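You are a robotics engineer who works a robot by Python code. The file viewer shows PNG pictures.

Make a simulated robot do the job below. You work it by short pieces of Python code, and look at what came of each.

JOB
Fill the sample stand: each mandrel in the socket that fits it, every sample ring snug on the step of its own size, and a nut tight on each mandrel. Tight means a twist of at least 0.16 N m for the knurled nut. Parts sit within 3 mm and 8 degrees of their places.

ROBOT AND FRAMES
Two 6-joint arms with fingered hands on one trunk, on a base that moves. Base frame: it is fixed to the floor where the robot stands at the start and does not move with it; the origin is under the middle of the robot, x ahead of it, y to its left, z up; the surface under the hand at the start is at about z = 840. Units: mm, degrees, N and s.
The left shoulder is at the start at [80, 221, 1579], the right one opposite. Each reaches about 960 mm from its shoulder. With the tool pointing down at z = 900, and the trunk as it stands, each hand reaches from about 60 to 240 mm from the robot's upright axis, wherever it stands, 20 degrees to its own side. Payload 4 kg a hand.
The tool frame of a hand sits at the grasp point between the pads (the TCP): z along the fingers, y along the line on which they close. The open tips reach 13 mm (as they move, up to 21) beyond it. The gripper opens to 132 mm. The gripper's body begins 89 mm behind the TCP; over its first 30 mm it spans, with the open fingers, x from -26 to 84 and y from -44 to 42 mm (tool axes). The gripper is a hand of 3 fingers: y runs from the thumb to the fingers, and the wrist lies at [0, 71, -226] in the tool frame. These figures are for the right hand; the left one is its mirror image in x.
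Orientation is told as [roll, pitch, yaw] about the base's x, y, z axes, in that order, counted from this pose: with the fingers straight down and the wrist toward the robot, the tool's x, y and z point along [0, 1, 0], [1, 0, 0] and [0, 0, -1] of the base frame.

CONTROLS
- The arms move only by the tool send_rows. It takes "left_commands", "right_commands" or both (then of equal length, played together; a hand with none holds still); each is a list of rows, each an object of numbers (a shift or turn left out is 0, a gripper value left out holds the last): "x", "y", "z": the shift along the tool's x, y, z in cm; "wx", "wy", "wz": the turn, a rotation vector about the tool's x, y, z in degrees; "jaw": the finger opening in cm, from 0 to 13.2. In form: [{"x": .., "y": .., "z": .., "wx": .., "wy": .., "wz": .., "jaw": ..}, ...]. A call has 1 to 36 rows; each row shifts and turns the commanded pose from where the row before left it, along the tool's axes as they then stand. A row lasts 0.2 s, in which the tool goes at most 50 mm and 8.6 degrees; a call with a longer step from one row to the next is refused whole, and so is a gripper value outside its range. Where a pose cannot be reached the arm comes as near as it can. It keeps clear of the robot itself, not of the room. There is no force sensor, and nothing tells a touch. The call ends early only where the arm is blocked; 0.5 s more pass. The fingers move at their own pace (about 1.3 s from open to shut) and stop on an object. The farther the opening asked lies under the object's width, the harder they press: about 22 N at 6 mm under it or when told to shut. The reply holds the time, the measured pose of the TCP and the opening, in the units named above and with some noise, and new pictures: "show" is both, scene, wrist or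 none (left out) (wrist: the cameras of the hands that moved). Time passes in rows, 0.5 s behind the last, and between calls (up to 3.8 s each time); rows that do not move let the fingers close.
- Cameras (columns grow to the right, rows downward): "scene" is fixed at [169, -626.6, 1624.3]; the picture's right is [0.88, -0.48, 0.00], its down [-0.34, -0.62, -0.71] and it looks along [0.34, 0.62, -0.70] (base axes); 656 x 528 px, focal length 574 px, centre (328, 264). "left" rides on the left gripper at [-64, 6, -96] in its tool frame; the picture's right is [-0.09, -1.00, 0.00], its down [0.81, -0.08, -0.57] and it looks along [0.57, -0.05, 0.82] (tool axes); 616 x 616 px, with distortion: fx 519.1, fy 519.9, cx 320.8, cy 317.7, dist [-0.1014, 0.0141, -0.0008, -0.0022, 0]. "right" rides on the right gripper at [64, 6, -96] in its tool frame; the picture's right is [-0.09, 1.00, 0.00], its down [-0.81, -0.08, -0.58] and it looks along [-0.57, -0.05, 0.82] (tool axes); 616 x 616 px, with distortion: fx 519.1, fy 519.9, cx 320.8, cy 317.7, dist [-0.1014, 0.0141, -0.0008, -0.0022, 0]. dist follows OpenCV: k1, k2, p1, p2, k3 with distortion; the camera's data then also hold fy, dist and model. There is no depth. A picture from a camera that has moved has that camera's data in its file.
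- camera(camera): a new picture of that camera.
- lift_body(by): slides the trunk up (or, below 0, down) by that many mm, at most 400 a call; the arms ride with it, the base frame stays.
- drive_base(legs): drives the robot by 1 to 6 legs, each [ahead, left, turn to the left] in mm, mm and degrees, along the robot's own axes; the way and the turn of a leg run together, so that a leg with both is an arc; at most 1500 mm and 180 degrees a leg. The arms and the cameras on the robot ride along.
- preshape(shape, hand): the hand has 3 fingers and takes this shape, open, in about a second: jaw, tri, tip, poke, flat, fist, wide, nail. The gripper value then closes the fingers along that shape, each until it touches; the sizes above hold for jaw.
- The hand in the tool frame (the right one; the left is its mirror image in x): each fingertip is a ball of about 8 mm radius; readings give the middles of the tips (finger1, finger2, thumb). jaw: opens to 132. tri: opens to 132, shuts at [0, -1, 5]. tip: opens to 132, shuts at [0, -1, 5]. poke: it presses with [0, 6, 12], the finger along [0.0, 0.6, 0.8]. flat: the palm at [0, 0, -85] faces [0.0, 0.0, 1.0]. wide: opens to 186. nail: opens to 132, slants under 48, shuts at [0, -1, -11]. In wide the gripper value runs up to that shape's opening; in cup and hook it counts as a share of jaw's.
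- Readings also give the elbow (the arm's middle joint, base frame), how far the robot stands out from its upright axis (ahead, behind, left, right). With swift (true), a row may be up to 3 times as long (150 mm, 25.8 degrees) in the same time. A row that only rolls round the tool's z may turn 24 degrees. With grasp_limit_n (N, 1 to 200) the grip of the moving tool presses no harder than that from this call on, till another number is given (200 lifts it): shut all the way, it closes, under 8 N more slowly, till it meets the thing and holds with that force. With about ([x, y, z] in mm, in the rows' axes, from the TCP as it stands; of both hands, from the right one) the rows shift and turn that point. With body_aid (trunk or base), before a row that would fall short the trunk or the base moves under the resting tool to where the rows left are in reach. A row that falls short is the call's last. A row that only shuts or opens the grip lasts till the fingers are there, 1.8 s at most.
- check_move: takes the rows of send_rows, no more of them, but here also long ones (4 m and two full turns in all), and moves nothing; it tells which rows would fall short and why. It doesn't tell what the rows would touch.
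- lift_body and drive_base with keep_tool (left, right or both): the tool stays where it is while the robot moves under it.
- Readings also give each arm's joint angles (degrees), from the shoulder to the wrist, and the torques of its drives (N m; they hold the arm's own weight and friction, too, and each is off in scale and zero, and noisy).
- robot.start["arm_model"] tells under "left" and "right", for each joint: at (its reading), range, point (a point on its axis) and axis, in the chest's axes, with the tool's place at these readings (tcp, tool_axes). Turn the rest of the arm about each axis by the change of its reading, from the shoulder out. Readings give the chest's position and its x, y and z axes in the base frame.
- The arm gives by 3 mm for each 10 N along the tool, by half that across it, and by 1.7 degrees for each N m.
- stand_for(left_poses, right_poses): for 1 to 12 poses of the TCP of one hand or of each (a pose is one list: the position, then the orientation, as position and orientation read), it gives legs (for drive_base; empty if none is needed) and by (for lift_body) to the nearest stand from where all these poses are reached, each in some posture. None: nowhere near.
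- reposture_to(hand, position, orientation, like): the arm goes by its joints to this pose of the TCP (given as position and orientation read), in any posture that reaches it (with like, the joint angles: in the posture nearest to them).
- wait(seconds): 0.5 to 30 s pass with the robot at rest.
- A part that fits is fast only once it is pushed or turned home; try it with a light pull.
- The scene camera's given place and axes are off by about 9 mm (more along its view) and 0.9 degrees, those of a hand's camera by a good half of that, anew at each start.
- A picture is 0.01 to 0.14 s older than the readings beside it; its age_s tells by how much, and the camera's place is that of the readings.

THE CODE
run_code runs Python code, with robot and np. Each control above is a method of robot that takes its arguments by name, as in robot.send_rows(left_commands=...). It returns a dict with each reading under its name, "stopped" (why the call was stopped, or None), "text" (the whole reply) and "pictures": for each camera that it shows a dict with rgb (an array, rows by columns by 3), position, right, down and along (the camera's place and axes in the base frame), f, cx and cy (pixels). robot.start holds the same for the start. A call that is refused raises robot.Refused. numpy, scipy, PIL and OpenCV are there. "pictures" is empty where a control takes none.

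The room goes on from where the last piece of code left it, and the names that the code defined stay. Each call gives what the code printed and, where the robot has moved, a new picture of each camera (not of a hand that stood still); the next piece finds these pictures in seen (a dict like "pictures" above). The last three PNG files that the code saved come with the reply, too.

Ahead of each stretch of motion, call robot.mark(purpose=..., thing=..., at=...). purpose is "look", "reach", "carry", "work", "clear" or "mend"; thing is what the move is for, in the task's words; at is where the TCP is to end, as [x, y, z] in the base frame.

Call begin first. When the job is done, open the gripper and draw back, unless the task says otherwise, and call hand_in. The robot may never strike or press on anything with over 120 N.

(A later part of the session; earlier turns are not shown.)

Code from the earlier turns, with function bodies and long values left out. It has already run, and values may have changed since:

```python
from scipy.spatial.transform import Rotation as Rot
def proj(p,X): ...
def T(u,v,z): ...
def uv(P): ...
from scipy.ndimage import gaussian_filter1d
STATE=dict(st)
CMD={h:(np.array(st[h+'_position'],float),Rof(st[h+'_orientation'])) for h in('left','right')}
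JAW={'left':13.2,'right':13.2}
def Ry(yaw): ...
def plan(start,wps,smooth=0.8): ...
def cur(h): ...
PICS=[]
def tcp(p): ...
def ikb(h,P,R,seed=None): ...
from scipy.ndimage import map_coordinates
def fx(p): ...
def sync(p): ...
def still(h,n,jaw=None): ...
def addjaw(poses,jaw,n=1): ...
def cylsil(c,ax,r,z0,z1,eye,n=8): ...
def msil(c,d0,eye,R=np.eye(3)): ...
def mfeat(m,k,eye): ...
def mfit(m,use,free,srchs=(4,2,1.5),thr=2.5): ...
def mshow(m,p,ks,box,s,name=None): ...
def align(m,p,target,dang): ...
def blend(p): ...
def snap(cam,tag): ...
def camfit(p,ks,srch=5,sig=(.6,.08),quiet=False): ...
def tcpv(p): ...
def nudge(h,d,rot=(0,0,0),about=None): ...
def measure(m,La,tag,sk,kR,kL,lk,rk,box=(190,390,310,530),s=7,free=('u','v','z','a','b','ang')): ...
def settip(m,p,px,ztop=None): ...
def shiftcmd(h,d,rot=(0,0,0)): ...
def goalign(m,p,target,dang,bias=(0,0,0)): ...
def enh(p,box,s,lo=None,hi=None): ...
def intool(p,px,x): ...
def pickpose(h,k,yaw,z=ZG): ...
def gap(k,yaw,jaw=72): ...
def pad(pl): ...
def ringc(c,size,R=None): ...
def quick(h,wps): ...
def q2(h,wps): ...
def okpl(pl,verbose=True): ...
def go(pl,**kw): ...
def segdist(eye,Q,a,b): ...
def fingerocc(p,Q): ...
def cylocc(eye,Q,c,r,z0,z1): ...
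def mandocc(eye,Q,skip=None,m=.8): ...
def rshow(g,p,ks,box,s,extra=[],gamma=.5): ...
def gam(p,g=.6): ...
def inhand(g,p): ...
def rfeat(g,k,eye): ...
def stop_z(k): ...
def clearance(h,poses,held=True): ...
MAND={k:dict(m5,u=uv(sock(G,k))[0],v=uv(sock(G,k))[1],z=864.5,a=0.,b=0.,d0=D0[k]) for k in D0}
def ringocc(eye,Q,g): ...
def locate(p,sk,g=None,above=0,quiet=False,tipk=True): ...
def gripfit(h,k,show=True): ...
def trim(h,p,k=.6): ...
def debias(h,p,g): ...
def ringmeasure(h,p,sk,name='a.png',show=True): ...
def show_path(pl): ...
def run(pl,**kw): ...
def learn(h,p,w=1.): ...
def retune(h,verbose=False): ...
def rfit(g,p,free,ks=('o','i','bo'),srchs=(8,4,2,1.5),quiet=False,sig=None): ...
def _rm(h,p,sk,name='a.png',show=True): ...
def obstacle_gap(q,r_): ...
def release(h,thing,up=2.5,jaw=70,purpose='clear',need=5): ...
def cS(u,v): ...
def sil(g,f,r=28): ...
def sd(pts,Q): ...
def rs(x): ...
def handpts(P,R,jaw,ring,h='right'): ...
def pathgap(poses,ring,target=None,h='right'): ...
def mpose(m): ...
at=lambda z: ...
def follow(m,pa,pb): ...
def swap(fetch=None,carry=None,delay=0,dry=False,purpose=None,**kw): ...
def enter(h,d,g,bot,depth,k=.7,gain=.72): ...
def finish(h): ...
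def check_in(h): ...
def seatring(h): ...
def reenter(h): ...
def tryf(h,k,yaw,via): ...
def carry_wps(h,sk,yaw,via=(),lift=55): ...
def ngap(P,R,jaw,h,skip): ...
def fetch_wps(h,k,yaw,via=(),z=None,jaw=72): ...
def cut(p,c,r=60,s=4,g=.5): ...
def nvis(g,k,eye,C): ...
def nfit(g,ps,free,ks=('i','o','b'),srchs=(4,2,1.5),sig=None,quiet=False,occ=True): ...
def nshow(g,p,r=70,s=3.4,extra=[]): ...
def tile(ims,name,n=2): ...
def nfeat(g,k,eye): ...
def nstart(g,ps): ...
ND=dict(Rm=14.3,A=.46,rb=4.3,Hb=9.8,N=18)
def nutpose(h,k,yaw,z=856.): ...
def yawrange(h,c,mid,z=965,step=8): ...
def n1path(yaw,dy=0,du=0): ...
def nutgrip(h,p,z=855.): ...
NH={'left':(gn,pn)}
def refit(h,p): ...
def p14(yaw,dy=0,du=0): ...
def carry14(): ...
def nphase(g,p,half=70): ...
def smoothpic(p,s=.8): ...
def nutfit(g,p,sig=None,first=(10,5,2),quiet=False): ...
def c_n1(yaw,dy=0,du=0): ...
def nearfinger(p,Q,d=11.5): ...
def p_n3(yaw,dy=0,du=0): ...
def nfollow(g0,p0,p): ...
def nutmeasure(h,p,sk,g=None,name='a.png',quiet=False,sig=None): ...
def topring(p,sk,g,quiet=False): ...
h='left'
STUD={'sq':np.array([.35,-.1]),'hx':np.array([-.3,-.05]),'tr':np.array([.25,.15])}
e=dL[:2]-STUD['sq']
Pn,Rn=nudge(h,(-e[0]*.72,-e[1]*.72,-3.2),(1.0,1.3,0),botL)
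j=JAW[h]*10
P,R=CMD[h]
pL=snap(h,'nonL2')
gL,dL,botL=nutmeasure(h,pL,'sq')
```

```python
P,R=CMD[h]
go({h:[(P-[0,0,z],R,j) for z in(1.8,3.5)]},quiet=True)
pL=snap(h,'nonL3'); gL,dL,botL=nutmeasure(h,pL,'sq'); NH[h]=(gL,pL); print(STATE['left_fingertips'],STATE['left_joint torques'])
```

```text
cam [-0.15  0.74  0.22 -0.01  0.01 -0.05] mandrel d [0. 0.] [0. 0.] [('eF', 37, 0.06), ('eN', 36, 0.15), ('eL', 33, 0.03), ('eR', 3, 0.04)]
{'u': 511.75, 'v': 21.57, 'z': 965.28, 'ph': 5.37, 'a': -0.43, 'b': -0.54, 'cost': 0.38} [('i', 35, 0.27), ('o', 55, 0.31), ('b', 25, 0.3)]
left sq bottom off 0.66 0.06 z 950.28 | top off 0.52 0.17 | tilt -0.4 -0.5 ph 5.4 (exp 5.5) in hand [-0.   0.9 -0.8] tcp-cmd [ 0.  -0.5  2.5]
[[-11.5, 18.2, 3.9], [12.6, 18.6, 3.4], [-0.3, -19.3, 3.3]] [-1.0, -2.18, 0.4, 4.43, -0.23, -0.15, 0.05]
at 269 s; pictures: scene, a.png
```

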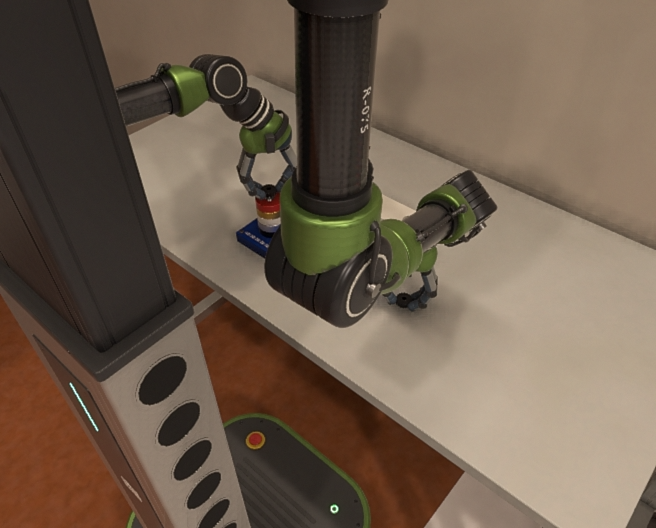

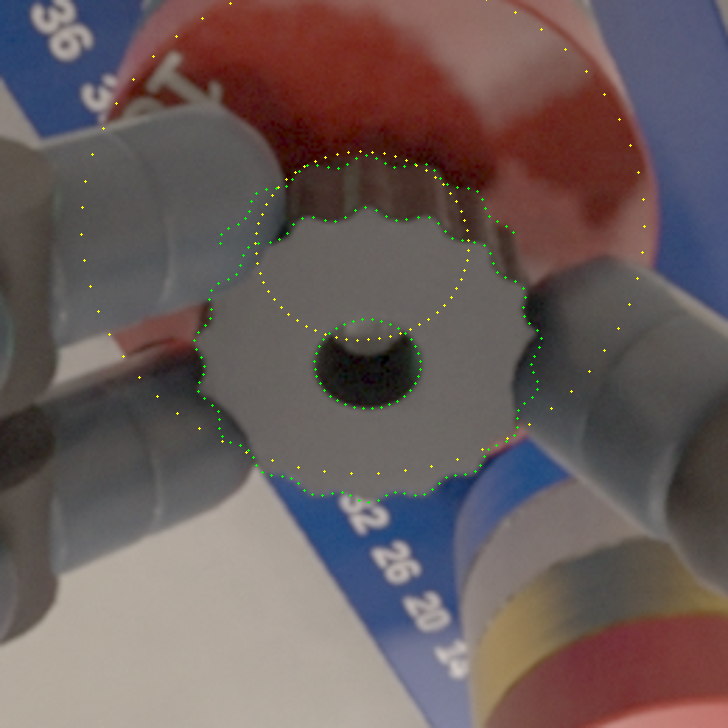

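```python
def yawof(R): 
    y=uv(R[:,1]); return np.degrees(np.arctan2(y[1],y[0]))
def ease(total,vmax,ramp=1.5):
    """cumulative angles, eased at both ends"""
    n=int(np.ceil(abs(total)/vmax+ramp)); t=(np.arange(n)+.5); v=np.minimum(1,np.minimum(t,n-t)/ramp); s=np.cumsum(v); return total*s/s[-1]
P,R=CMD[h]; o=inhand(gL,pL)[0]; c=P+R@o; print(yawof(R),uv(c))
pl=[]
A=ease(-92,8.2)
for a in A:
    D=Rot.from_rotvec([0,0,a],degrees=True).as_matrix(); pl.append((c+D@(P-c)+[0,0,1.0*min(1,-a/15)+a/360*1.25],D@R,j))
robot.mark(purpose='work',thing='knurled nut',at=pl[-1][0].tolist())
r=go({h:pl},quiet=True); print(r['left_fingertips'],r['left_joint torques'],r['left_joint angles'])
pL=snap(h,'nturnL1'); gL,dL,botL=nutmeasure(h,pL,'sq'); NH[h]=(gL,pL)
```

```text
148.00226793557343 [511.74  22.09 962.76]
[[-12.5, 17.8, 4.2], [11.9, 17.2, 3.9], [0.1, -20.6, 3.7]] [-0.99, 2.45, 0.33, 5.17, -0.5, -0.41, 0.03] [-2.5, -18.8, 0.0, 111.8, 34.8, -111.4, 65.9]
cam [-0.42 -0.26 -0.44  0.02 -0.01 -0.02] mandrel d [0. 0.] [0. 0.] [('eF', 22, 0.09), ('eN', 20, 0.06), ('eL', 15, 0.07)]
{'u': 511.34, 'v': 20.89, 'z': 964.65, 'ph': 12.99, 'a': -0.28, 'b': -0.97, 'cost': 0.47} [('i', 32, 0.45), ('o', 55, 0.39), ('b', 24, 0.34)]
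left sq bottom off 0.36 -0.59 z 949.65 | top off 0.11 -0.51 | tilt -0.3 -1.0 ph 13.0 (exp 13.4) in hand [ 0.2  0.4 -0.3] tcp-cmd [ 0.  -0.9  1.7]
at 272 s; pictures: scene, left, a.png
```

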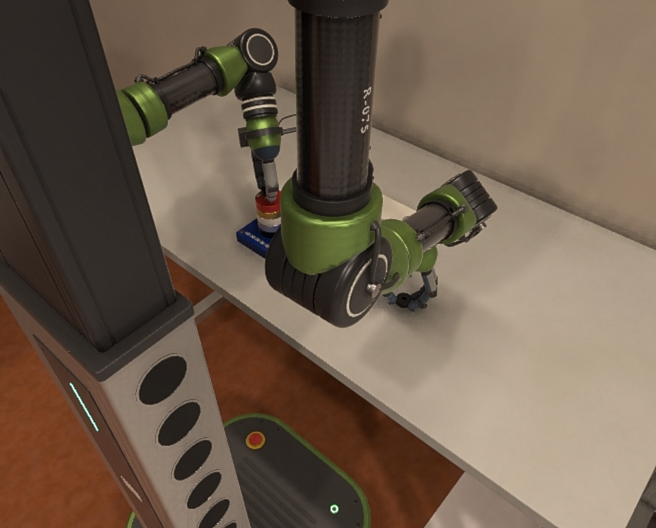

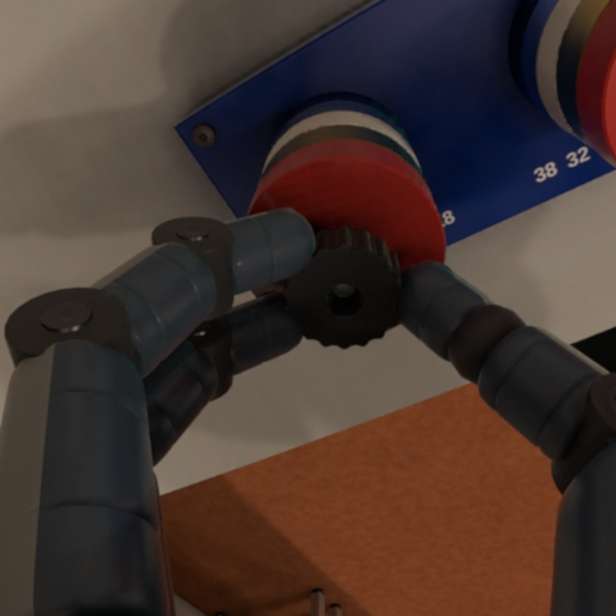

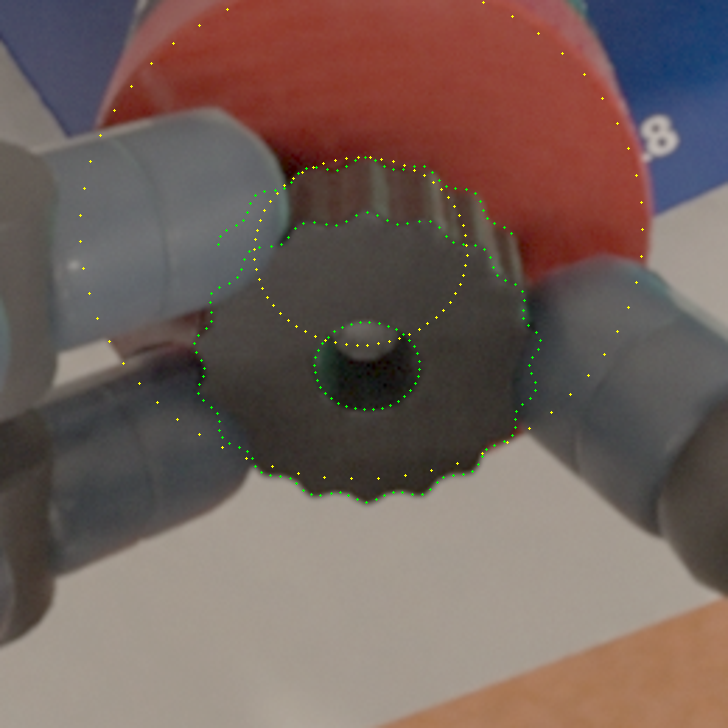

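```python
def roll(P,y0,y1,jaw,v,dz=0.):
    return [(P+[0,0,dz*a/(y1-y0)],Ry(y0+a),jaw) for a in ease(y1-y0,v)]
JO,JC=44,12
retune('left'); retune('right')
AX={'sq':T(511.6,22.0,0)}
P,R=CMD['left']; Pc=AX['sq']+[0,0,963.8]
L=[(P,R,JO),(P,R,JO),(Pc,Ry(61),JO)]+roll(Pc,61,154,JO,18)+[(Pc,Ry(154),JO),(Pc,Ry(154),JC),(Pc,Ry(154),JC)]
L+=roll(Pc,154,56,JC,12)
def c_nut(h,sk,yaw,zs=976.5,comp=(0,0)):
    g,p=NH[h]; o,_=inhand(g,p); o=o*[1,0,1]+[0,1.3,0]; P0,R0=CMD[h]; R=Ry(yaw); c=T(MAND[sk]['u']+STUD[sk][0]+comp[0],MAND[sk]['v']+STUD[sk][1]+comp[1],0); at=lambda z:c+[0,0,z]-R@o
    d=(P0-c)*[1,1,0]; d/=np.linalg.norm(d)
    return [(P0+[0,0,12],None,None,9),(P0+[0,0,60],None,None,30),(at(984)+d*72,Ry((yaw+yawof(R0))/2),None,38),(at(991)+d*25,R,None,28),(at(988),R,None,16),(at(zs),R,None,8)]
for yaw in(-36,-40,-44):
    Rr=plan(cur('right'),c_nut('right','tr',yaw)); print(yaw,okpl({'right':Rr+roll(Rr[-1][0]-[0,0,12],yaw,-140,12,24)}),pathgap([cur('right')]+Rr,False,None,'right'))
print(len(L),len(Rr),okpl({'left':L})); show_path({'right':Rr})
```

```text
CHECK FAILED ['right hand would fall short: row 8, 19 (row 8: joint 5 at its end (1 is at the shoulder); short by 12.0 mm and 3.0 degrees; no clear posture reaches the last pose from here; it does with the base 100.0 mm ahead and 0.0 to the left; it does with the tool turned by [13.0, -7.0, 0.0] degrees about the base axes; with body_aid the robot looks for a place from which the rows are in reach)']
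-36 False [24, 24, 24, 23, 24, 28, 29, 28, 19, 15, 12, 9, 7]
-40 True [24, 24, 24, 23, 24, 28, 29, 28, 18, 15, 12, 9, 7]
-44 True [24, 24, 24, 23, 24, 27, 29, 27, 18, 15, 12, 9, 7]
23 13 True
right [[539, -279, 856], [539, -279, 862], [539, -279, 878], [539, -278, 903], [536, -271, 933], [532, -257, 963], [526, -239, 982], [521, -216, 988], [516, -197, 989], [513, -184, 987], [511, -180, 981], [511, -179, 977], [511, -179, 976]]
at 272 s; pictures: scene
```

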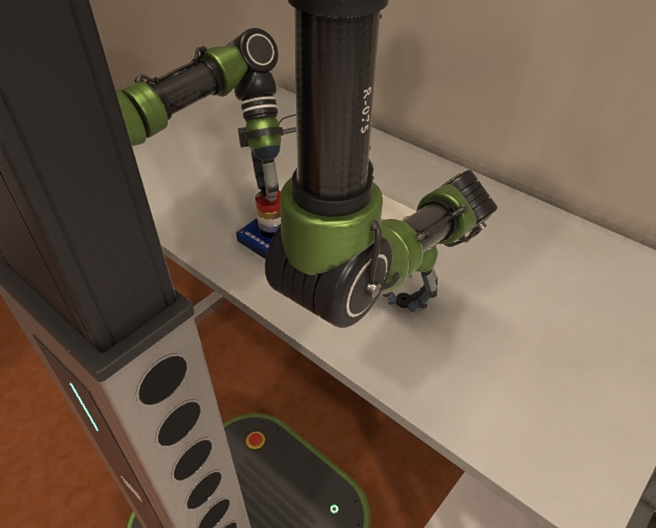

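```python
wr=c_nut('right','tr',-43,977.)
Rr=plan(cur('right'),wr)
robot.mark(purpose='work',thing='knurled nut',at=Pc.tolist())
t0=STATE.get('t'); r=go({'left':L,'right':still('right',3)+Rr},quiet=True); print(t0,r['t'],r['left_gripper_width'],r['left_fingertips'],r['left_joint torques'])
pL=snap('left','nturnL2'); gL,dL,botL=nutmeasure('left',pL,'sq',g=dict(gL,z=gL['z']-.5,ph=(gL['ph']-98)%20,a=0.,b=0.)); NH['left']=(gL,pL)
pR=snap('right','nstopR'); gR,dR,botR=nutmeasure('right',pR,'tr',name='b.png'); NH['right']=(gR,pR); learn('right',pR); topring(pR,'tr',gR)
```

```text
272.5 278.4 23.2 [[-12.6, 16.5, 3.9], [12.6, 15.9, 5.0], [0.1, -20.6, 3.7]] [-0.92, 3.59, 0.29, 6.58, -0.2, 0.17, -0.16]
cam [-0.29 -0.42 -0.39  0.02 -0.01 -0.  ] mandrel d [0. 0.] [0. 0.] [('eF', 22, 0.06), ('eN', 19, 0.07), ('eL', 16, 0.08)]
{'u': 511.98, 'v': 21.54, 'z': 964.29, 'ph': 15.82, 'a': -0.25, 'b': -0.53, 'cost': 0.43} [('i', 30, 0.42), ('o', 53, 0.26), ('b', 22, 0.31)]
left sq bottom off 0.89 0.07 z 949.30 | top off 0.75 0.14 | tilt -0.2 -0.5 ph 15.8 (exp 15.0) in hand [ 0.8 -0.  -0.6] tcp-cmd [ 1.  -0.9 -0.1]
cam [-0.5  -0.16  0.38 -0.   -0.04  0.04] mandrel d [0. 0.] [0. 0.] [('eF', 19, 0.14), ('eN', 22, 0.07), ('eR', 12, 0.03)]
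{'u': 514.33, 'v': -179.86, 'z': 975.66, 'ph': 6.78, 'a': 0.66, 'b': 1.01, 'cost': 0.39} [('i', 36, 0.5), ('o', 55, 0.27), ('b', 25, 0.25)]
right tr bottom off 0.69 -0.67 z 960.66 | top off 0.95 -0.84 | tilt 0.7 1.0 ph 6.8 (exp 7.1) in hand [ 2.3  1.3 -0.4] tcp-cmd [ 0.5 -1.2 -0.8]
top ring tr [0.47 0.77] 27.77619041465417 40 0.22605398278355143
at 278 s; pictures: scene, right, a.png, b.png
```

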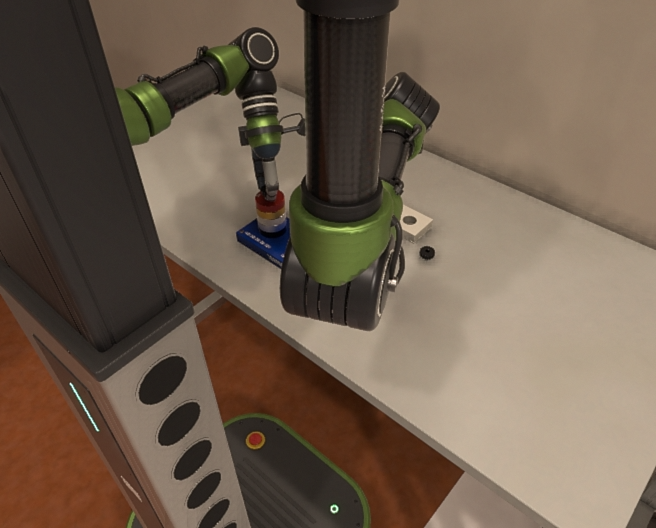

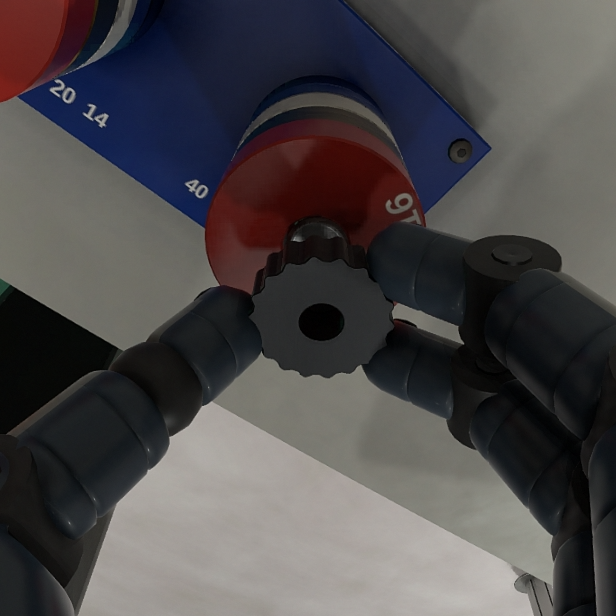

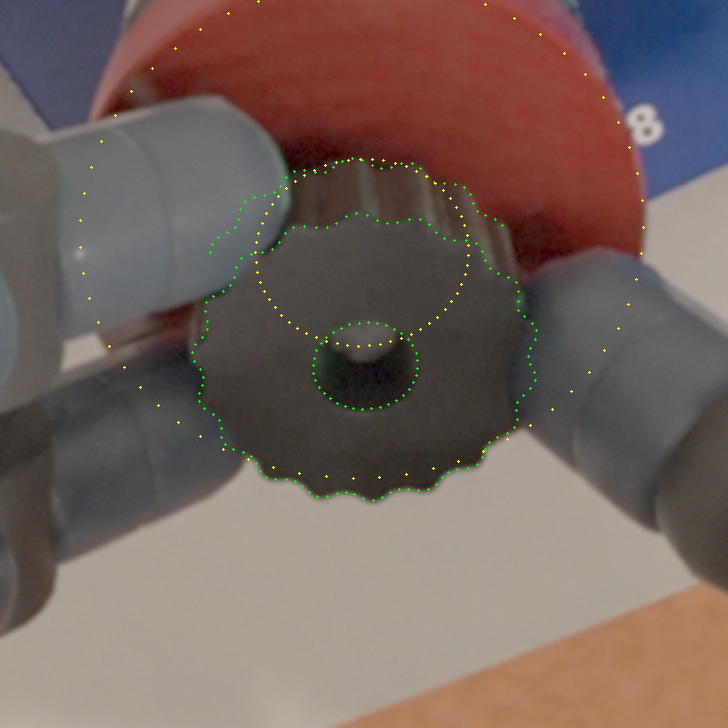

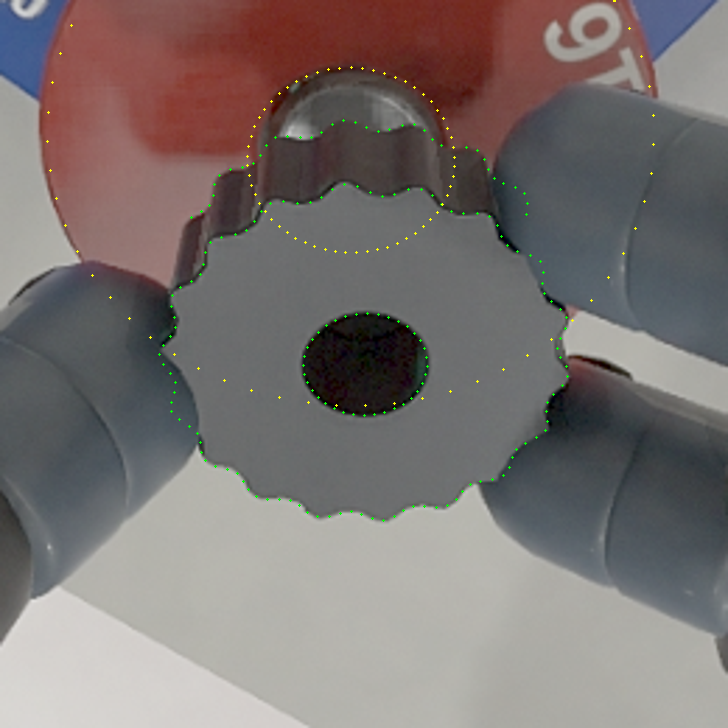

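```python
YR={('left','sq'):(154,56),('right','tr'):(-43,-140)}
def cycle(h,sk,z,start=None,jc=JC,v=12,span=None,dz=-.3):
    """open, turn back, close, turn clockwise"""
    P,R,_=start or cur(h); y0,y1=YR[h,sk]; y=yawof(R); Pc=AX[sk]+[0,0,z]
    if span: y1=y0-span
    L=[(P,R,JO),(P,R,JO)]
    if np.linalg.norm(P-Pc)>1e-6 or np.abs(R-Ry(y)).max()>1e-6: y+=5; L+=[(Pc,Ry(y),JO)]
    L+=roll(Pc,y,y0,JO,18)+[(Pc,Ry(y0),JO),(Pc,Ry(y0),jc),(Pc,Ry(y0),jc)]
    return L+roll(Pc,y0,y1,jc,v)
h='right'; e=dR[:2]-STUD['tr']; j=JAW[h]*10
P1,R1=nudge(h,(-e[0]*.6,-e[1]*.6,-.6),(-.3,-.5,0),botR)
Rr=[(P1-[0,0,z],R1,j) for z in(0,1.2,2.6,4.2,5.8)]
L=cycle('left','sq',963.6)
robot.mark(purpose='work',thing='knurled nut',at=L[-1][0].tolist())
r=go({'left':L,'right':Rr},quiet=True); print(r['t'],r['left_gripper_width'],r['left_fingertips'],r['left_joint torques'])
pL=snap('left','nturnL3'); gL,dL,botL=nutmeasure('left',pL,'sq',g=dict(gL,z=gL['z']-.3,ph=(gL['ph']-98)%20,a=0.,b=0.)); NH['left']=(gL,pL)
pR=snap('right','nonR'); gR,dR,botR=nutmeasure('right',pR,'tr',name='b.png'); NH['right']=(gR,pR); learn('right',pR,.4)
```

```text
284.6 24.1 [[-11.3, 17.5, 3.7], [11.9, 19.1, 5.1], [-0.5, -17.2, 3.2]] [-0.92, 3.57, 0.31, 7.34, -0.08, -0.39, -0.04]
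cam [ 0.06 -0.17 -0.37  0.01  0.01 -0.  ] mandrel d [0. 0.] [0. 0.] [('eF', 22, 0.07), ('eN', 19, 0.04), ('eL', 16, 0.06)]
{'u': 512.54, 'v': 23.39, 'z': 964.19, 'ph': 20.26, 'a': -0.8, 'b': -0.39, 'cost': 0.4} [('i', 34, 0.48), ('o', 51, 0.2), ('b', 22, 0.34)]
left sq bottom off 1.41 1.78 z 949.19 | top off 1.31 1.99 | tilt -0.8 -0.4 ph 0.3 (exp 17.8) in hand [ 0.5  1.9 -1. ] tcp-cmd [ 0.3 -0.4 -0.4]
cam [ 0.17 -0.53  0.05  0.02 -0.01  0.04] mandrel d [0. 0.] [0. 0.] [('eF', 19, 0.17), ('eN', 22, 0.07), ('eR', 11, 0.07)]
{'u': 513.44, 'v': -178.2, 'z': 969.1, 'ph': 7.2, 'a': 0.53, 'b': 0.16, 'cost': 0.45} [('i', 36, 0.46), ('o', 58, 0.26), ('b', 25, 0.4)]
right tr bottom off 0.02 0.96 z 954.10 | top off 0.07 0.82 | tilt 0.5 0.2 ph 7.2 (exp 7.2) in hand [ 2.5  1.5 -0.5] tcp-cmd [-0.2 -0.1 -1.1]
at 285 s; pictures: scene, right, a.png, b.png
```

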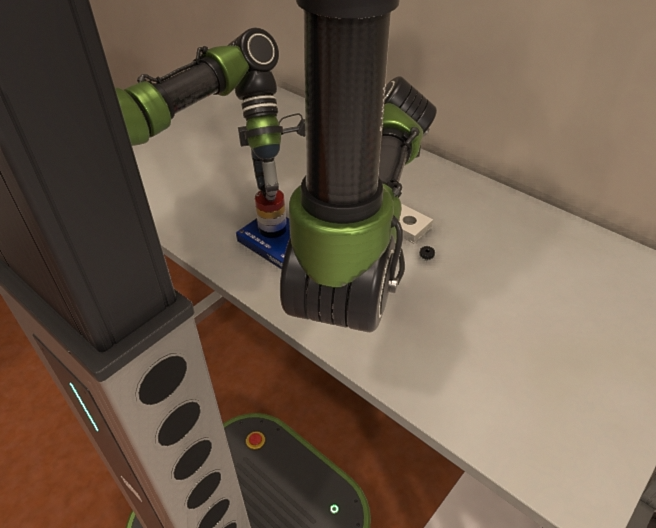

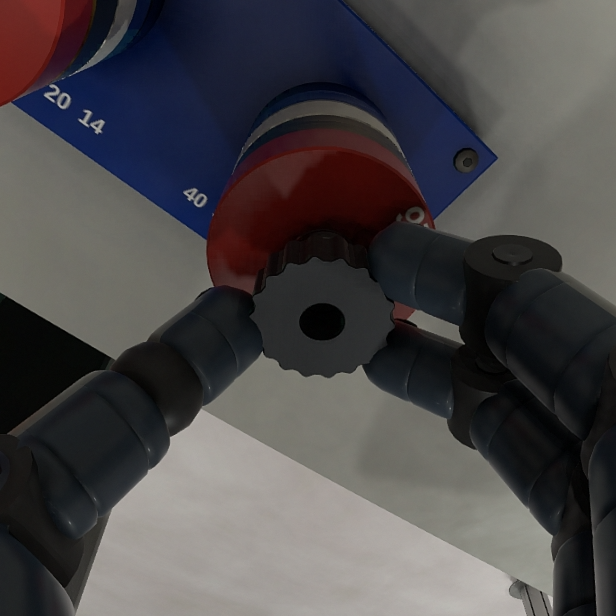

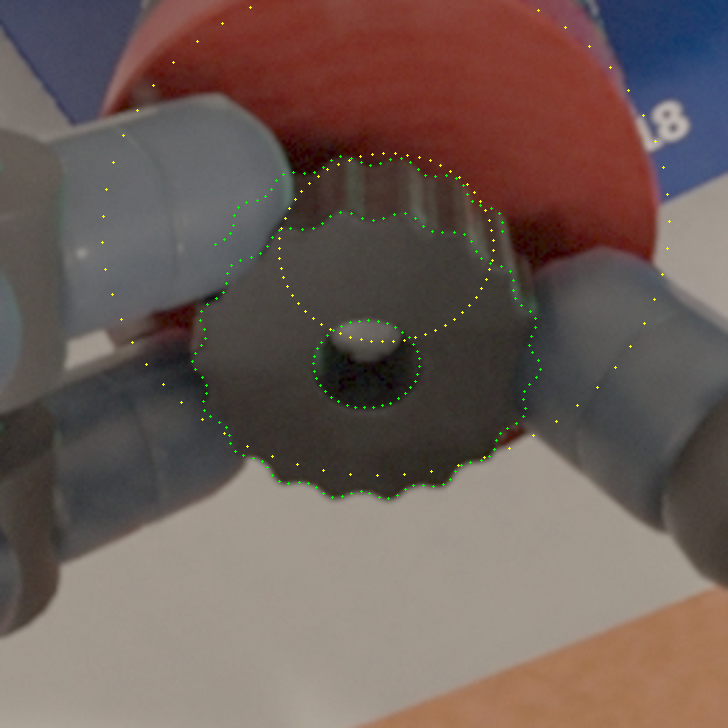

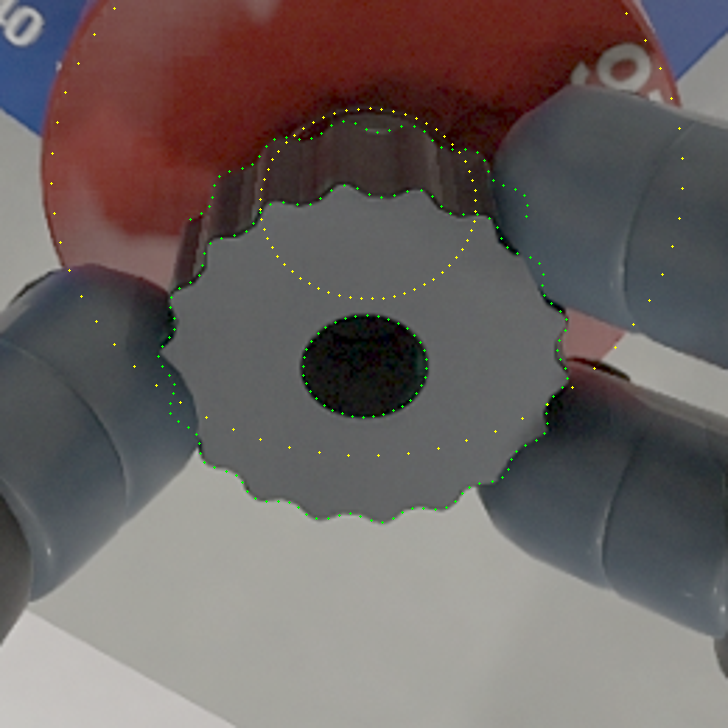

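```python
h='right'; P,R=CMD[h]; j=JAW[h]*10; o=inhand(gR,pR)[0]; sh=T(.1,-.4,0)
Rr=[(P+sh*z/5.6-[0,0,z],R,j) for z in(1.8,3.6,5.0,5.6,5.6)]; P=Rr[-1][0]; c=P+R@o
for a in ease(-96,8.2):
    D=Rot.from_rotvec([0,0,a],degrees=True).as_matrix(); Rr.append((c+D@(P-c)+[0,0,.5*min(1,-a/20)+a/360*1.25],D@R,j))
def cycle(h,sk,z,start=None,jc=JC,v=13,span=None):
    """open, turn back, close, turn clockwise"""
    P,R,_=start or cur(h); y0,y1=YR[h,sk]; y=yawof(R); Pc=AX[sk]+[0,0,z]
    if span: y1=y0-span
    L=[(P,R,JO)]
    if np.linalg.norm(P-Pc)>1e-6 or np.abs(R-Ry(y)).max()>1e-6: y+=6; L+=[(Pc,Ry(y),JO)]
    L+=roll(Pc,y,y0,JO,22)+[(Pc,Ry(y0),jc)]
    return L+roll(Pc,y0,y1,jc,v)
L=cycle('left','sq',963.3); i=[k for k,q in enumerate(L) if q[2]==JC][0]; L=[L[0]]+L[:i+1]+[L[i]]*2+L[i+1:]
print(len(L),len(Rr))
robot.mark(purpose='work',thing='knurled nut',at=Rr[-1][0].tolist())
r=go({'left':L,'right':Rr},quiet=True); print(r['t'],r['left_gripper_width'],r['left_fingertips'],r['right_fingertips'],r['right_joint torques'],r['right_joint angles'])
pL=snap('left','nturnL4'); gL,dL,botL=nutmeasure('left',pL,'sq',g=dict(gL,z=gL['z']-.3,ph=(gL['ph']-98)%20,a=0.,b=0.)); NH['left']=(gL,pL)
pR=snap('right','nturnR1'); gR,dR,botR=nutmeasure('right',pR,'tr',name='b.png'); NH['right']=(gR,pR)
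```

```text
22 19
CHECK FAILED ['right hand would fall short: row 20, 21, 22 (row 20: joint 6 at its end (1 is at the shoulder); short by 3.0 mm and 2.0 degrees; no clear posture reaches the last pose from here; it does with the base 100.0 mm ahead and 0.0 to the left; it does with the tool turned by [13.0, -7.0, 0.0] degrees about the base axes; with body_aid the robot looks for a place from which the rows are in reach)']
Traceback (most recent call last):
  File "code141", line 16, in <module>
    r=go({'left':L,'right':Rr},quiet=True); print(r['t'],r['left_gripper_width'],r['left_fingertips'],r['right_fingertips'],r['right_joint torques'],r['right_joint angles'])
  File "code60", line 4, in go
    if not okpl(pl): raise RuntimeError('not sent')
                     ^^^^^^^^^^^^^^^^^^^^^^^^^^^^^^
RuntimeError: not sent
at 285 s; pictures: scene
```

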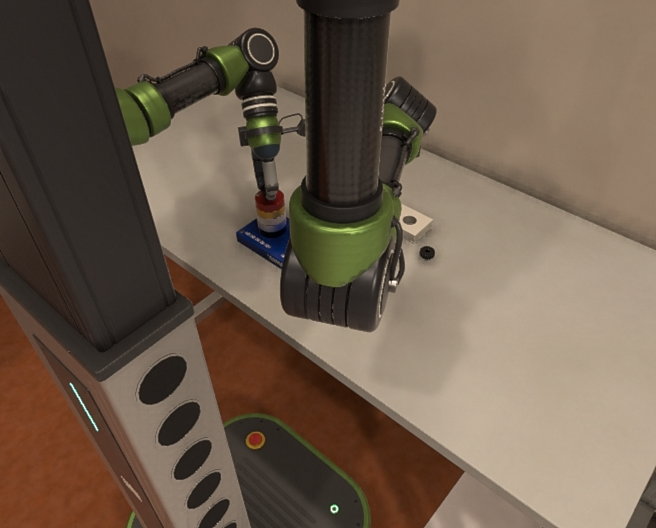

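```python
def lims(h,sk,mid,z=963,m=3):
    P=T(MAND[sk]['u'],MAND[sk]['v'],z); q0,e=ikb(h,P,Ry(mid)); out=[]
    for sg in(1,-1):
        q=q0; y=mid
        while True:
            q,e=ikb(h,P,Ry(y+sg),q)
            if e>.5 or abs(q[5])>115-m or abs(q[6])>172-m: break
            y+=sg
        out.append(y)
    return tuple(out)
print(lims('left','sq',100),lims('right','tr',-85),lims('right','hx',-75),lims('left','hx',90))
YR['right','tr']=lims('right','tr',-85)
Rr=Rr[:5]
for a in ease(YR['right','tr'][1]+1-yawof(R),8.2):
    D=Rot.from_rotvec([0,0,a],degrees=True).as_matrix(); Rr.append((c+D@(P-c)+[0,0,.5*min(1,-a/20)+a/360*1.25],D@R,j))
robot.mark(purpose='work',thing='knurled nut',at=Rr[-1][0].tolist())
r=go({'left':L,'right':Rr},quiet=True); print(r['t'],r['left_gripper_width'],r['left_fingertips'],r['right_fingertips'],r['right_joint torques'],r['right_joint angles'])
pL=snap('left','nturnL4'); gL,dL,botL=nutmeasure('left',pL,'sq',g=dict(gL,z=gL['z']-.3,ph=(gL['ph']-98)%20,a=0.,b=0.)); NH['left']=(gL,pL)
pR=snap('right','nturnR1'); gR,dR,botR=nutmeasure('right',pR,'tr',name='b.png'); NH['right']=(gR,pR)
```

```text
(158, 58) (-34, -135) (-18, -121) (138, 37)
289.6 25.1 [[-12.6, 19.5, 5.2], [12.1, 18.1, 4.1], [0.1, -18.5, 1.9]] [[12.3, 18.0, 4.6], [-11.9, 15.6, 3.7], [-0.2, -19.4, 2.6]] [0.6, 1.12, -0.73, 5.44, -0.09, 0.38, -0.08] [-36.7, -25.1, 0.0, 115.9, 7.1, -51.9, 168.7]
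cam [-0.18 -0.32  0.47  0.01  0.   -0.05] mandrel d [0. 0.] [0. 0.] [('eF', 21, 0.07), ('eN', 19, 0.05), ('eL', 14, 0.05)]
{'u': 513.33, 'v': 22.17, 'z': 963.94, 'ph': 4.35, 'a': -0.62, 'b': -0.13, 'cost': 0.4} [('i', 31, 0.4), ('o', 54, 0.18), ('b', 25, 0.3)]
left sq bottom off 2.12 0.61 z 948.94 | top off 2.09 0.78 | tilt -0.6 -0.1 ph 4.4 (exp 2.3) in hand [-1.5  1.3 -1.6] tcp-cmd [-0.2 -0.1 -0.9]
cam [ 0.1  -0.85 -0.44 -0.   -0.08  0.05] mandrel d [0. 0.] [0. 0.] [('eF', 64, 0.09), ('eN', 22, 0.19), ('eR', 31, 0.21)]
{'u': 513.68, 'v': -179.42, 'z': 964.78, 'ph': 17.79, 'a': 0.11, 'b': -0.12, 'cost': 0.46} [('i', 35, 0.41), ('o', 54, 0.36), ('b', 26, 0.27)]
right tr bottom off 0.34 -0.37 z 949.78 | top off 0.31 -0.40 | tilt 0.1 -0.1 ph 17.8 (exp 15.9) in hand [ 2.6  1.7 -0.8] tcp-cmd [-0.1 -0.7 -0.3]
at 290 s; pictures: scene, right, a.png, b.png
```

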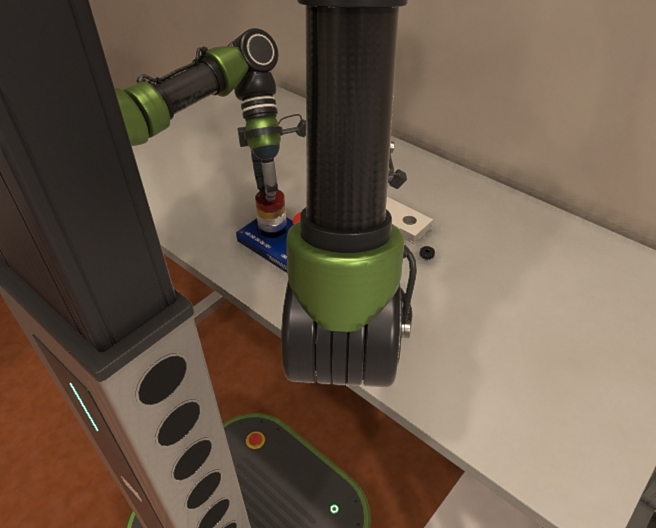

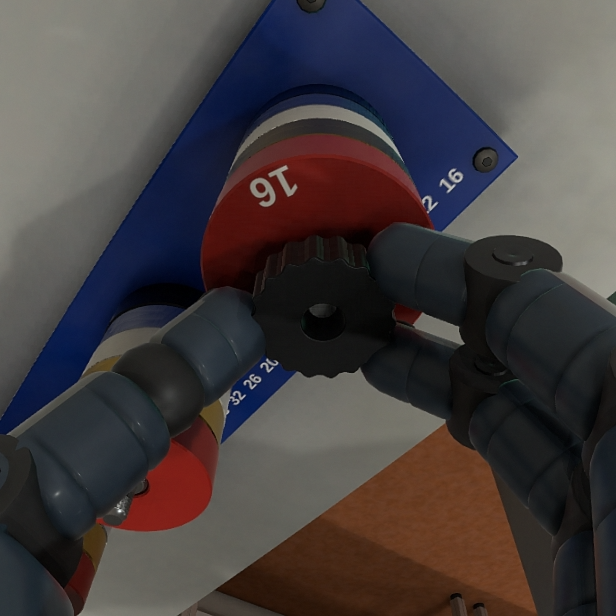

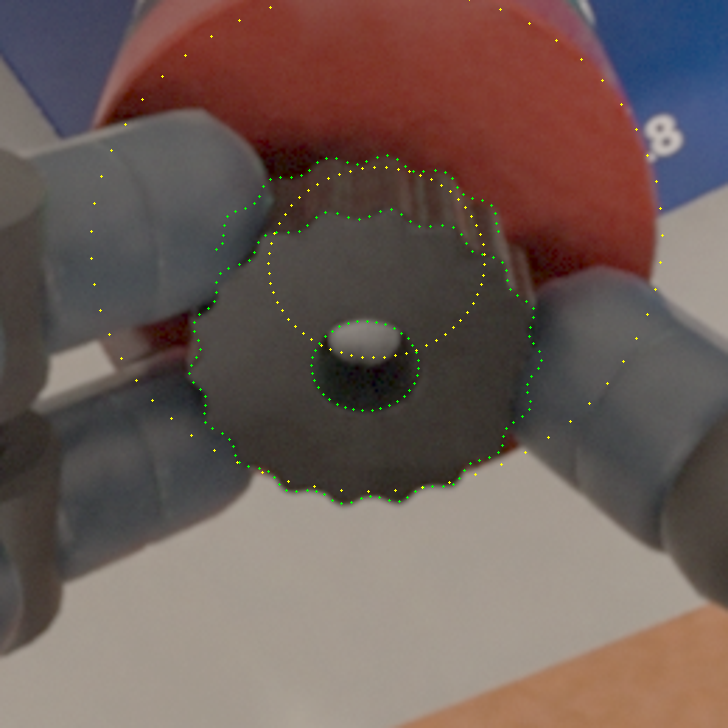

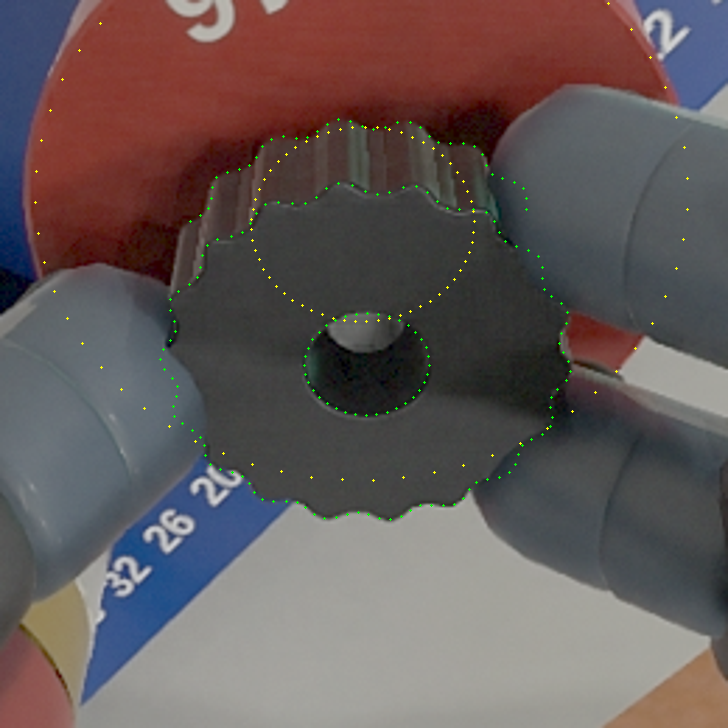

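```python
def tipdepth(g,p,lo=-2,hi=9):
    f=fx(p); c,R=mpose(g); eye=f['position']; e=R.T@(c-eye); az=np.arctan2(e[1],e[0]); t=az+np.radians(np.arange(-40,41,4))
    img=(p['rgb'].mean(2)/255.)**.5; ds=np.arange(lo,hi,.05); prof=[]
    for d in ds:
        w=proj(f,c+np.c_[3*np.cos(t),3*np.sin(t),-d+0*t]@R.T); prof.append(map_coordinates(img,[w[:,1],w[:,0]],order=1).mean())
    gr=gaussian_filter1d(np.array(prof),4,order=1); k=gr.argmax(); return round(float(ds[k]),2),round(float(gr[k]*1e3),1)
tags={q['tag']:q for q in PICS}; ims=[]
for t in('nonL3','nturnL1','nturnL2','nturnL3','nturnL4'):
    q=tags[t]; P,R=tcpv(q); w=uv(P+R@[0,1,-.6]); g=nutfit(dict(ND,u=w[0],v=w[1],z=w[2],a=0.,b=0.,ph=0.),q,sig=dict(u=2,v=2,z=1.2,a=.8,b=.8,ph=2),quiet=True)
    print(t,round(g['z'],2),tipdepth(g,q,3,10)); ims.append(nshow(g,q,26,6))
print('R',tipdepth(gR,pR,3,10)); ims.append(nshow(gR,pR,26,6)); tile(ims,'a.png',3)
```

```text
nonL3 965.36 (6.3, 8.9)
nturnL1 964.52 (5.65, 8.0)
nturnL2 964.25 (5.35, 7.0)
nturnL3 964.09 (5.05, 6.6)
nturnL4 963.78 (4.85, 7.8)
R (6.05, 16.5)
at 290 s; pictures: a.png
```

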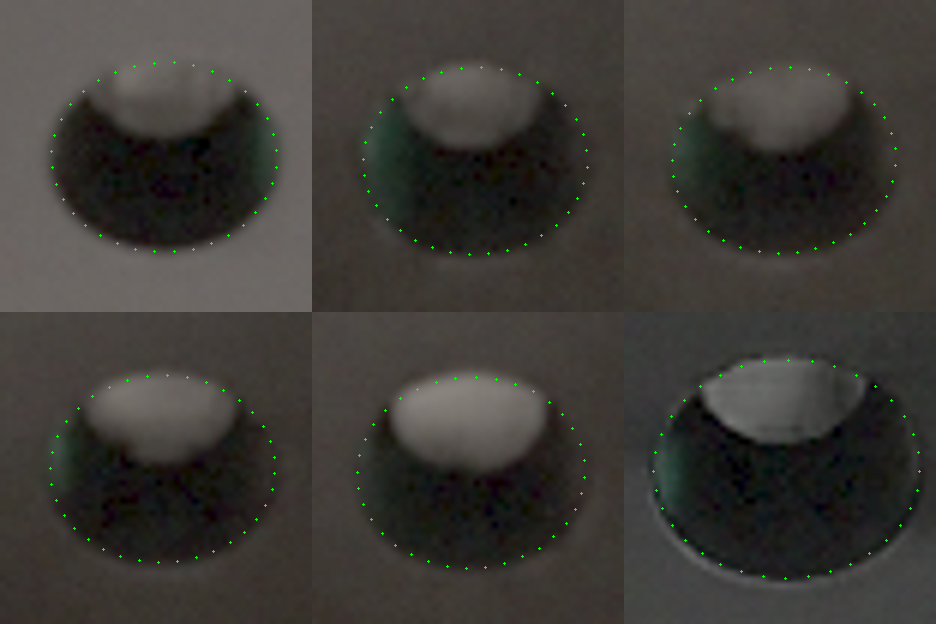

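```python
YR['left','sq']=(156,57); YR['right','tr']=(-36,-134); AX['tr']=T(513.6,-178.3,0); AX['sq']=T(511.3,21.8,0)
ZOFF={'left':-.2,'right':.7}; ZMIN={'left':959.6,'right':960.4}
def cycle(h,sk,z,start=None,jc=JC,v=14,span=None):
    P,R,_=start or cur(h); y0,y1=YR[h,sk]; y=yawof(R); Pc=AX[sk]+[0,0,z]
    if span: y1=y0-span
    L=[(P,R,JO),(Pc,Ry(y+6),JO)]+roll(Pc,y+6,y0,JO,22)+[(Pc,Ry(y0),jc)]
    return L+roll(Pc,y0,y1,jc,v)
TOP={'sq':963.8,'tr':964.8}; NS={'sq':4,'tr':1}
def strokes(n,**hs):
    pl={h:[] for h in hs}
    for i in range(n):
        cs={h:cycle(h,sk,max(ZMIN[h],TOP[sk]-.33*i-.15+ZOFF[h]),pl[h][-1] if pl[h] else None) for h,sk in hs.items()}
        assert len({len(c) for c in cs.values()})==1,[len(c) for c in cs.values()]
        for h in hs: pl[h]+=cs[h]
    h=list(hs)[0]; robot.mark(purpose='work',thing='knurled nut',at=pl[h][-1][0].tolist())
    r=go(pl,quiet=True); print('t',r['t'],len(pl[h]))
    for h,sk in hs.items():
        g=NH[h][0]; NS[sk]+=n; p=snap(h,'nt_%s%d'%(sk,NS[sk])); P,R=tcp(p); w=uv(P+R@[0,1,0]); y0,y1=YR[h,sk]
        g=dict(g,u=w[0],v=w[1],z=TOP[sk]-.33*n,ph=(g['ph']-n*(y0-y1))%20,a=0.,b=0.)
        g,d,bot=nutmeasure(h,p,sk,g=g,name={'left':'a.png','right':'b.png'}[h],quiet=True,sig=dict(u=2,v=2,z=1.2,a=.8,b=.8,ph=2)); NH[h]=(g,p); TOP[sk]=g['z']
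        print('   strokes',NS[sk],'tip depth',tipdepth(g,p),r[h+'_gripper_width'],r[h+'_fingertips'],r[h+'_joint torques'])
strokes(2,left='sq',right='tr')
```

```text
t 301.1 36
left sq bottom off 0.65 1.23 z 947.73 | top off 0.59 1.38 | tilt -0.6 -0.2 ph 6.0 (exp 6.4) in hand [-0.   1.1  0.1] tcp-cmd [-0.1  0.  -0.3]
   strokes 6 tip depth (4.0, 10.0) 23.5 [[-12.2, 18.0, 4.6], [12.0, 18.8, 5.4], [-0.2, -18.3, 3.4]] [-0.19, 4.27, 0.47, 7.2, 0.12, -0.49, 0.04]
right tr bottom off -0.46 -2.11 z 949.35 | top off -0.50 -2.26 | tilt 0.6 -0.1 ph 8.1 (exp 1.8) in hand [1.1 2.5 0.4] tcp-cmd [ 0.2 -0.4 -0.3]
   strokes 3 tip depth (5.35, 19.4) 22.2 [[13.1, 18.7, 5.2], [-13.2, 17.0, 4.9], [-0.3, -18.6, 3.1]] [0.19, 1.89, -0.08, 5.65, -0.07, 0.3, -0.19]
at 301 s; pictures: scene, a.png, b.png
```

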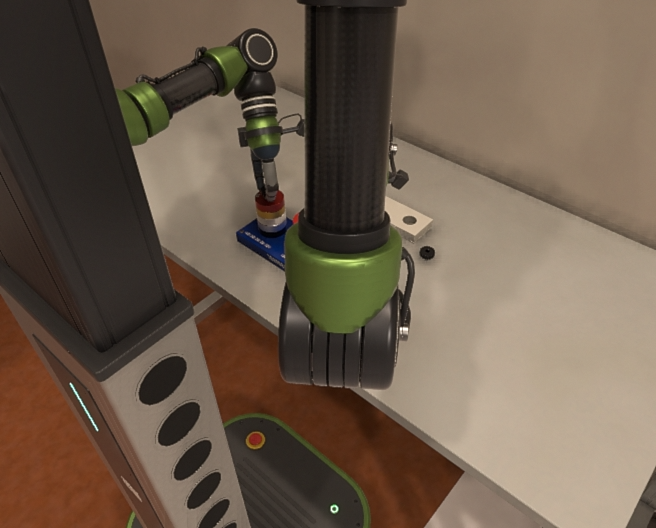

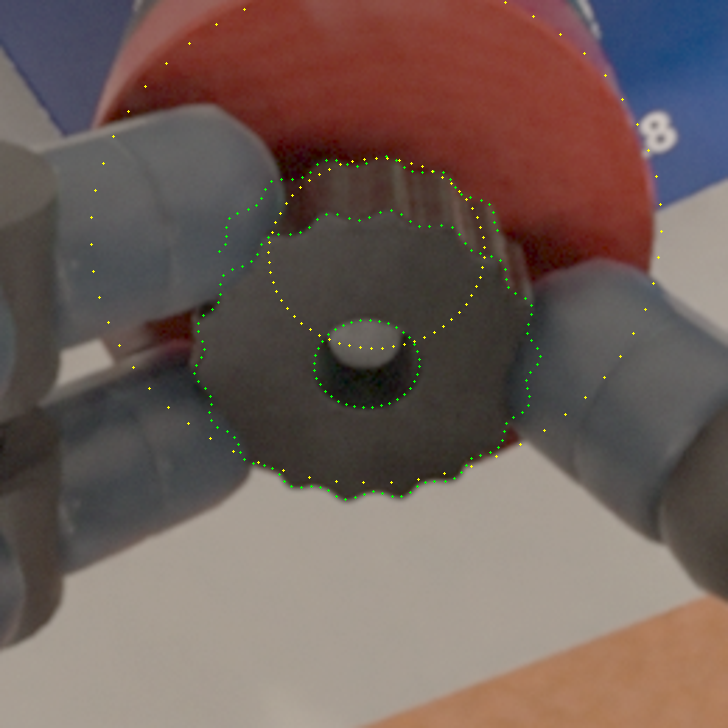

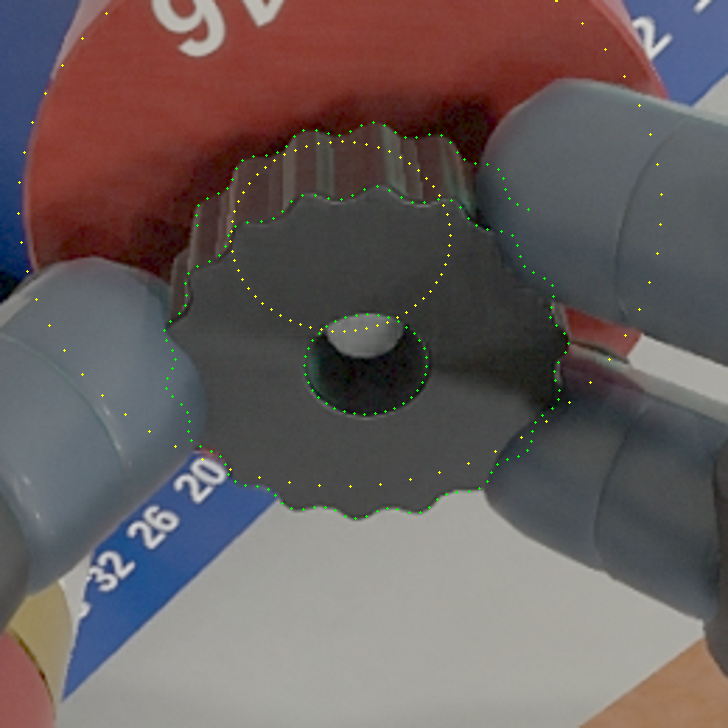

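```python
for k in range(3):
    t0=dict(TOP); strokes(2,left='sq',right='tr')
    for h,sk in(('left','sq'),('right','tr')):
        g=NH[h][0]; assert -1.6<TOP[sk]-t0[sk]<.3 and np.hypot(g['u']-MAND[sk]['u'],g['v']-MAND[sk]['v'])<3.5,(sk,TOP,t0)
```

```text
t 312.7 36
left sq bottom off 1.85 0.75 z 947.70 | top off 1.84 0.87 | tilt -0.5 -0.0 ph 14.6 (exp 8.0) in hand [-1.2  1.1 -0.9] tcp-cmd [ 0.1  0.2 -0.2]
   strokes 8 tip depth (3.3, 11.0) 26.6 [[-11.8, 19.3, 4.0], [11.2, 18.3, 3.6], [-0.5, -18.1, 1.4]] [-1.03, 4.59, 0.32, 7.0, 0.13, -0.19, -0.13]
right tr bottom off -1.19 0.15 z 949.38 | top off -1.23 0.14 | tilt 0.0 -0.2 ph 12.9 (exp 12.1) in hand [-0.6  1.8 -0. ] tcp-cmd [ 0.3  0.3 -0.3]
   strokes 5 tip depth (1.45, 3.4) 22.6 [[13.1, 18.7, 5.2], [-13.2, 17.0, 4.9], [-0.3, -18.6, 3.1]] [0.17, 1.45, -0.37, 5.56, -0.13, 0.35, -0.13]
t 324.2 36
left sq bottom off 1.32 0.62 z 946.68 | top off 1.27 0.67 | tilt -0.2 -0.2 ph 16.5 (exp 16.6) in hand [-0.7  1.1 -0.3] tcp-cmd [ 0.  -0.2 -0.6]
   strokes 10 tip depth (2.65, 11.6) 24.3 [[-11.6, 18.0, 4.2], [12.2, 16.5, 5.4], [0.0, -18.2, 2.6]] [-0.93, 4.65, 0.43, 6.94, -0.02, -0.21, -0.06]
right tr bottom off -2.18 -1.68 z 947.57 | top off -2.12 -1.63 | tilt -0.2 0.2 ph 14.9 (exp 16.9) in hand [0.  2.8 2.1] tcp-cmd [-0.4 -0.3  0.1]
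   strokes 7 tip depth (4.9, 13.4) 21.2 [[13.1, 18.7, 5.2], [-11.9, 17.9, 5.5], [-0.3, -18.6, 3.1]] [-0.43, -0.9, -0.29, 4.76, 0.1, 0.05, -0.05]
Traceback (most recent call last):
  File "code145", line 4, in <module>
    g=NH[h][0]; assert -1.6<TOP[sk]-t0[sk]<.3 and np.hypot(g['u']-MAND[sk]['u'],g['v']-MAND[sk]['v'])<3.5,(sk,TOP,t0)
                       ^^^^^^^^^^^^^^^^^^^^^^^^^^^^^^^^^^^^^^^^^^^^^^^^^^^^^^^^^^^^^^^^^^^^^^^^^^^^^^^^^^
AssertionError: ('tr', {'sq': np.float64(961.6785866136948), 'tr': np.float64(962.5680295498897)}, {'sq': np.float64(962.700455822306), 'tr': np.float64(964.3757335382716)})
at 324 s; pictures: scene, a.png, b.png
```

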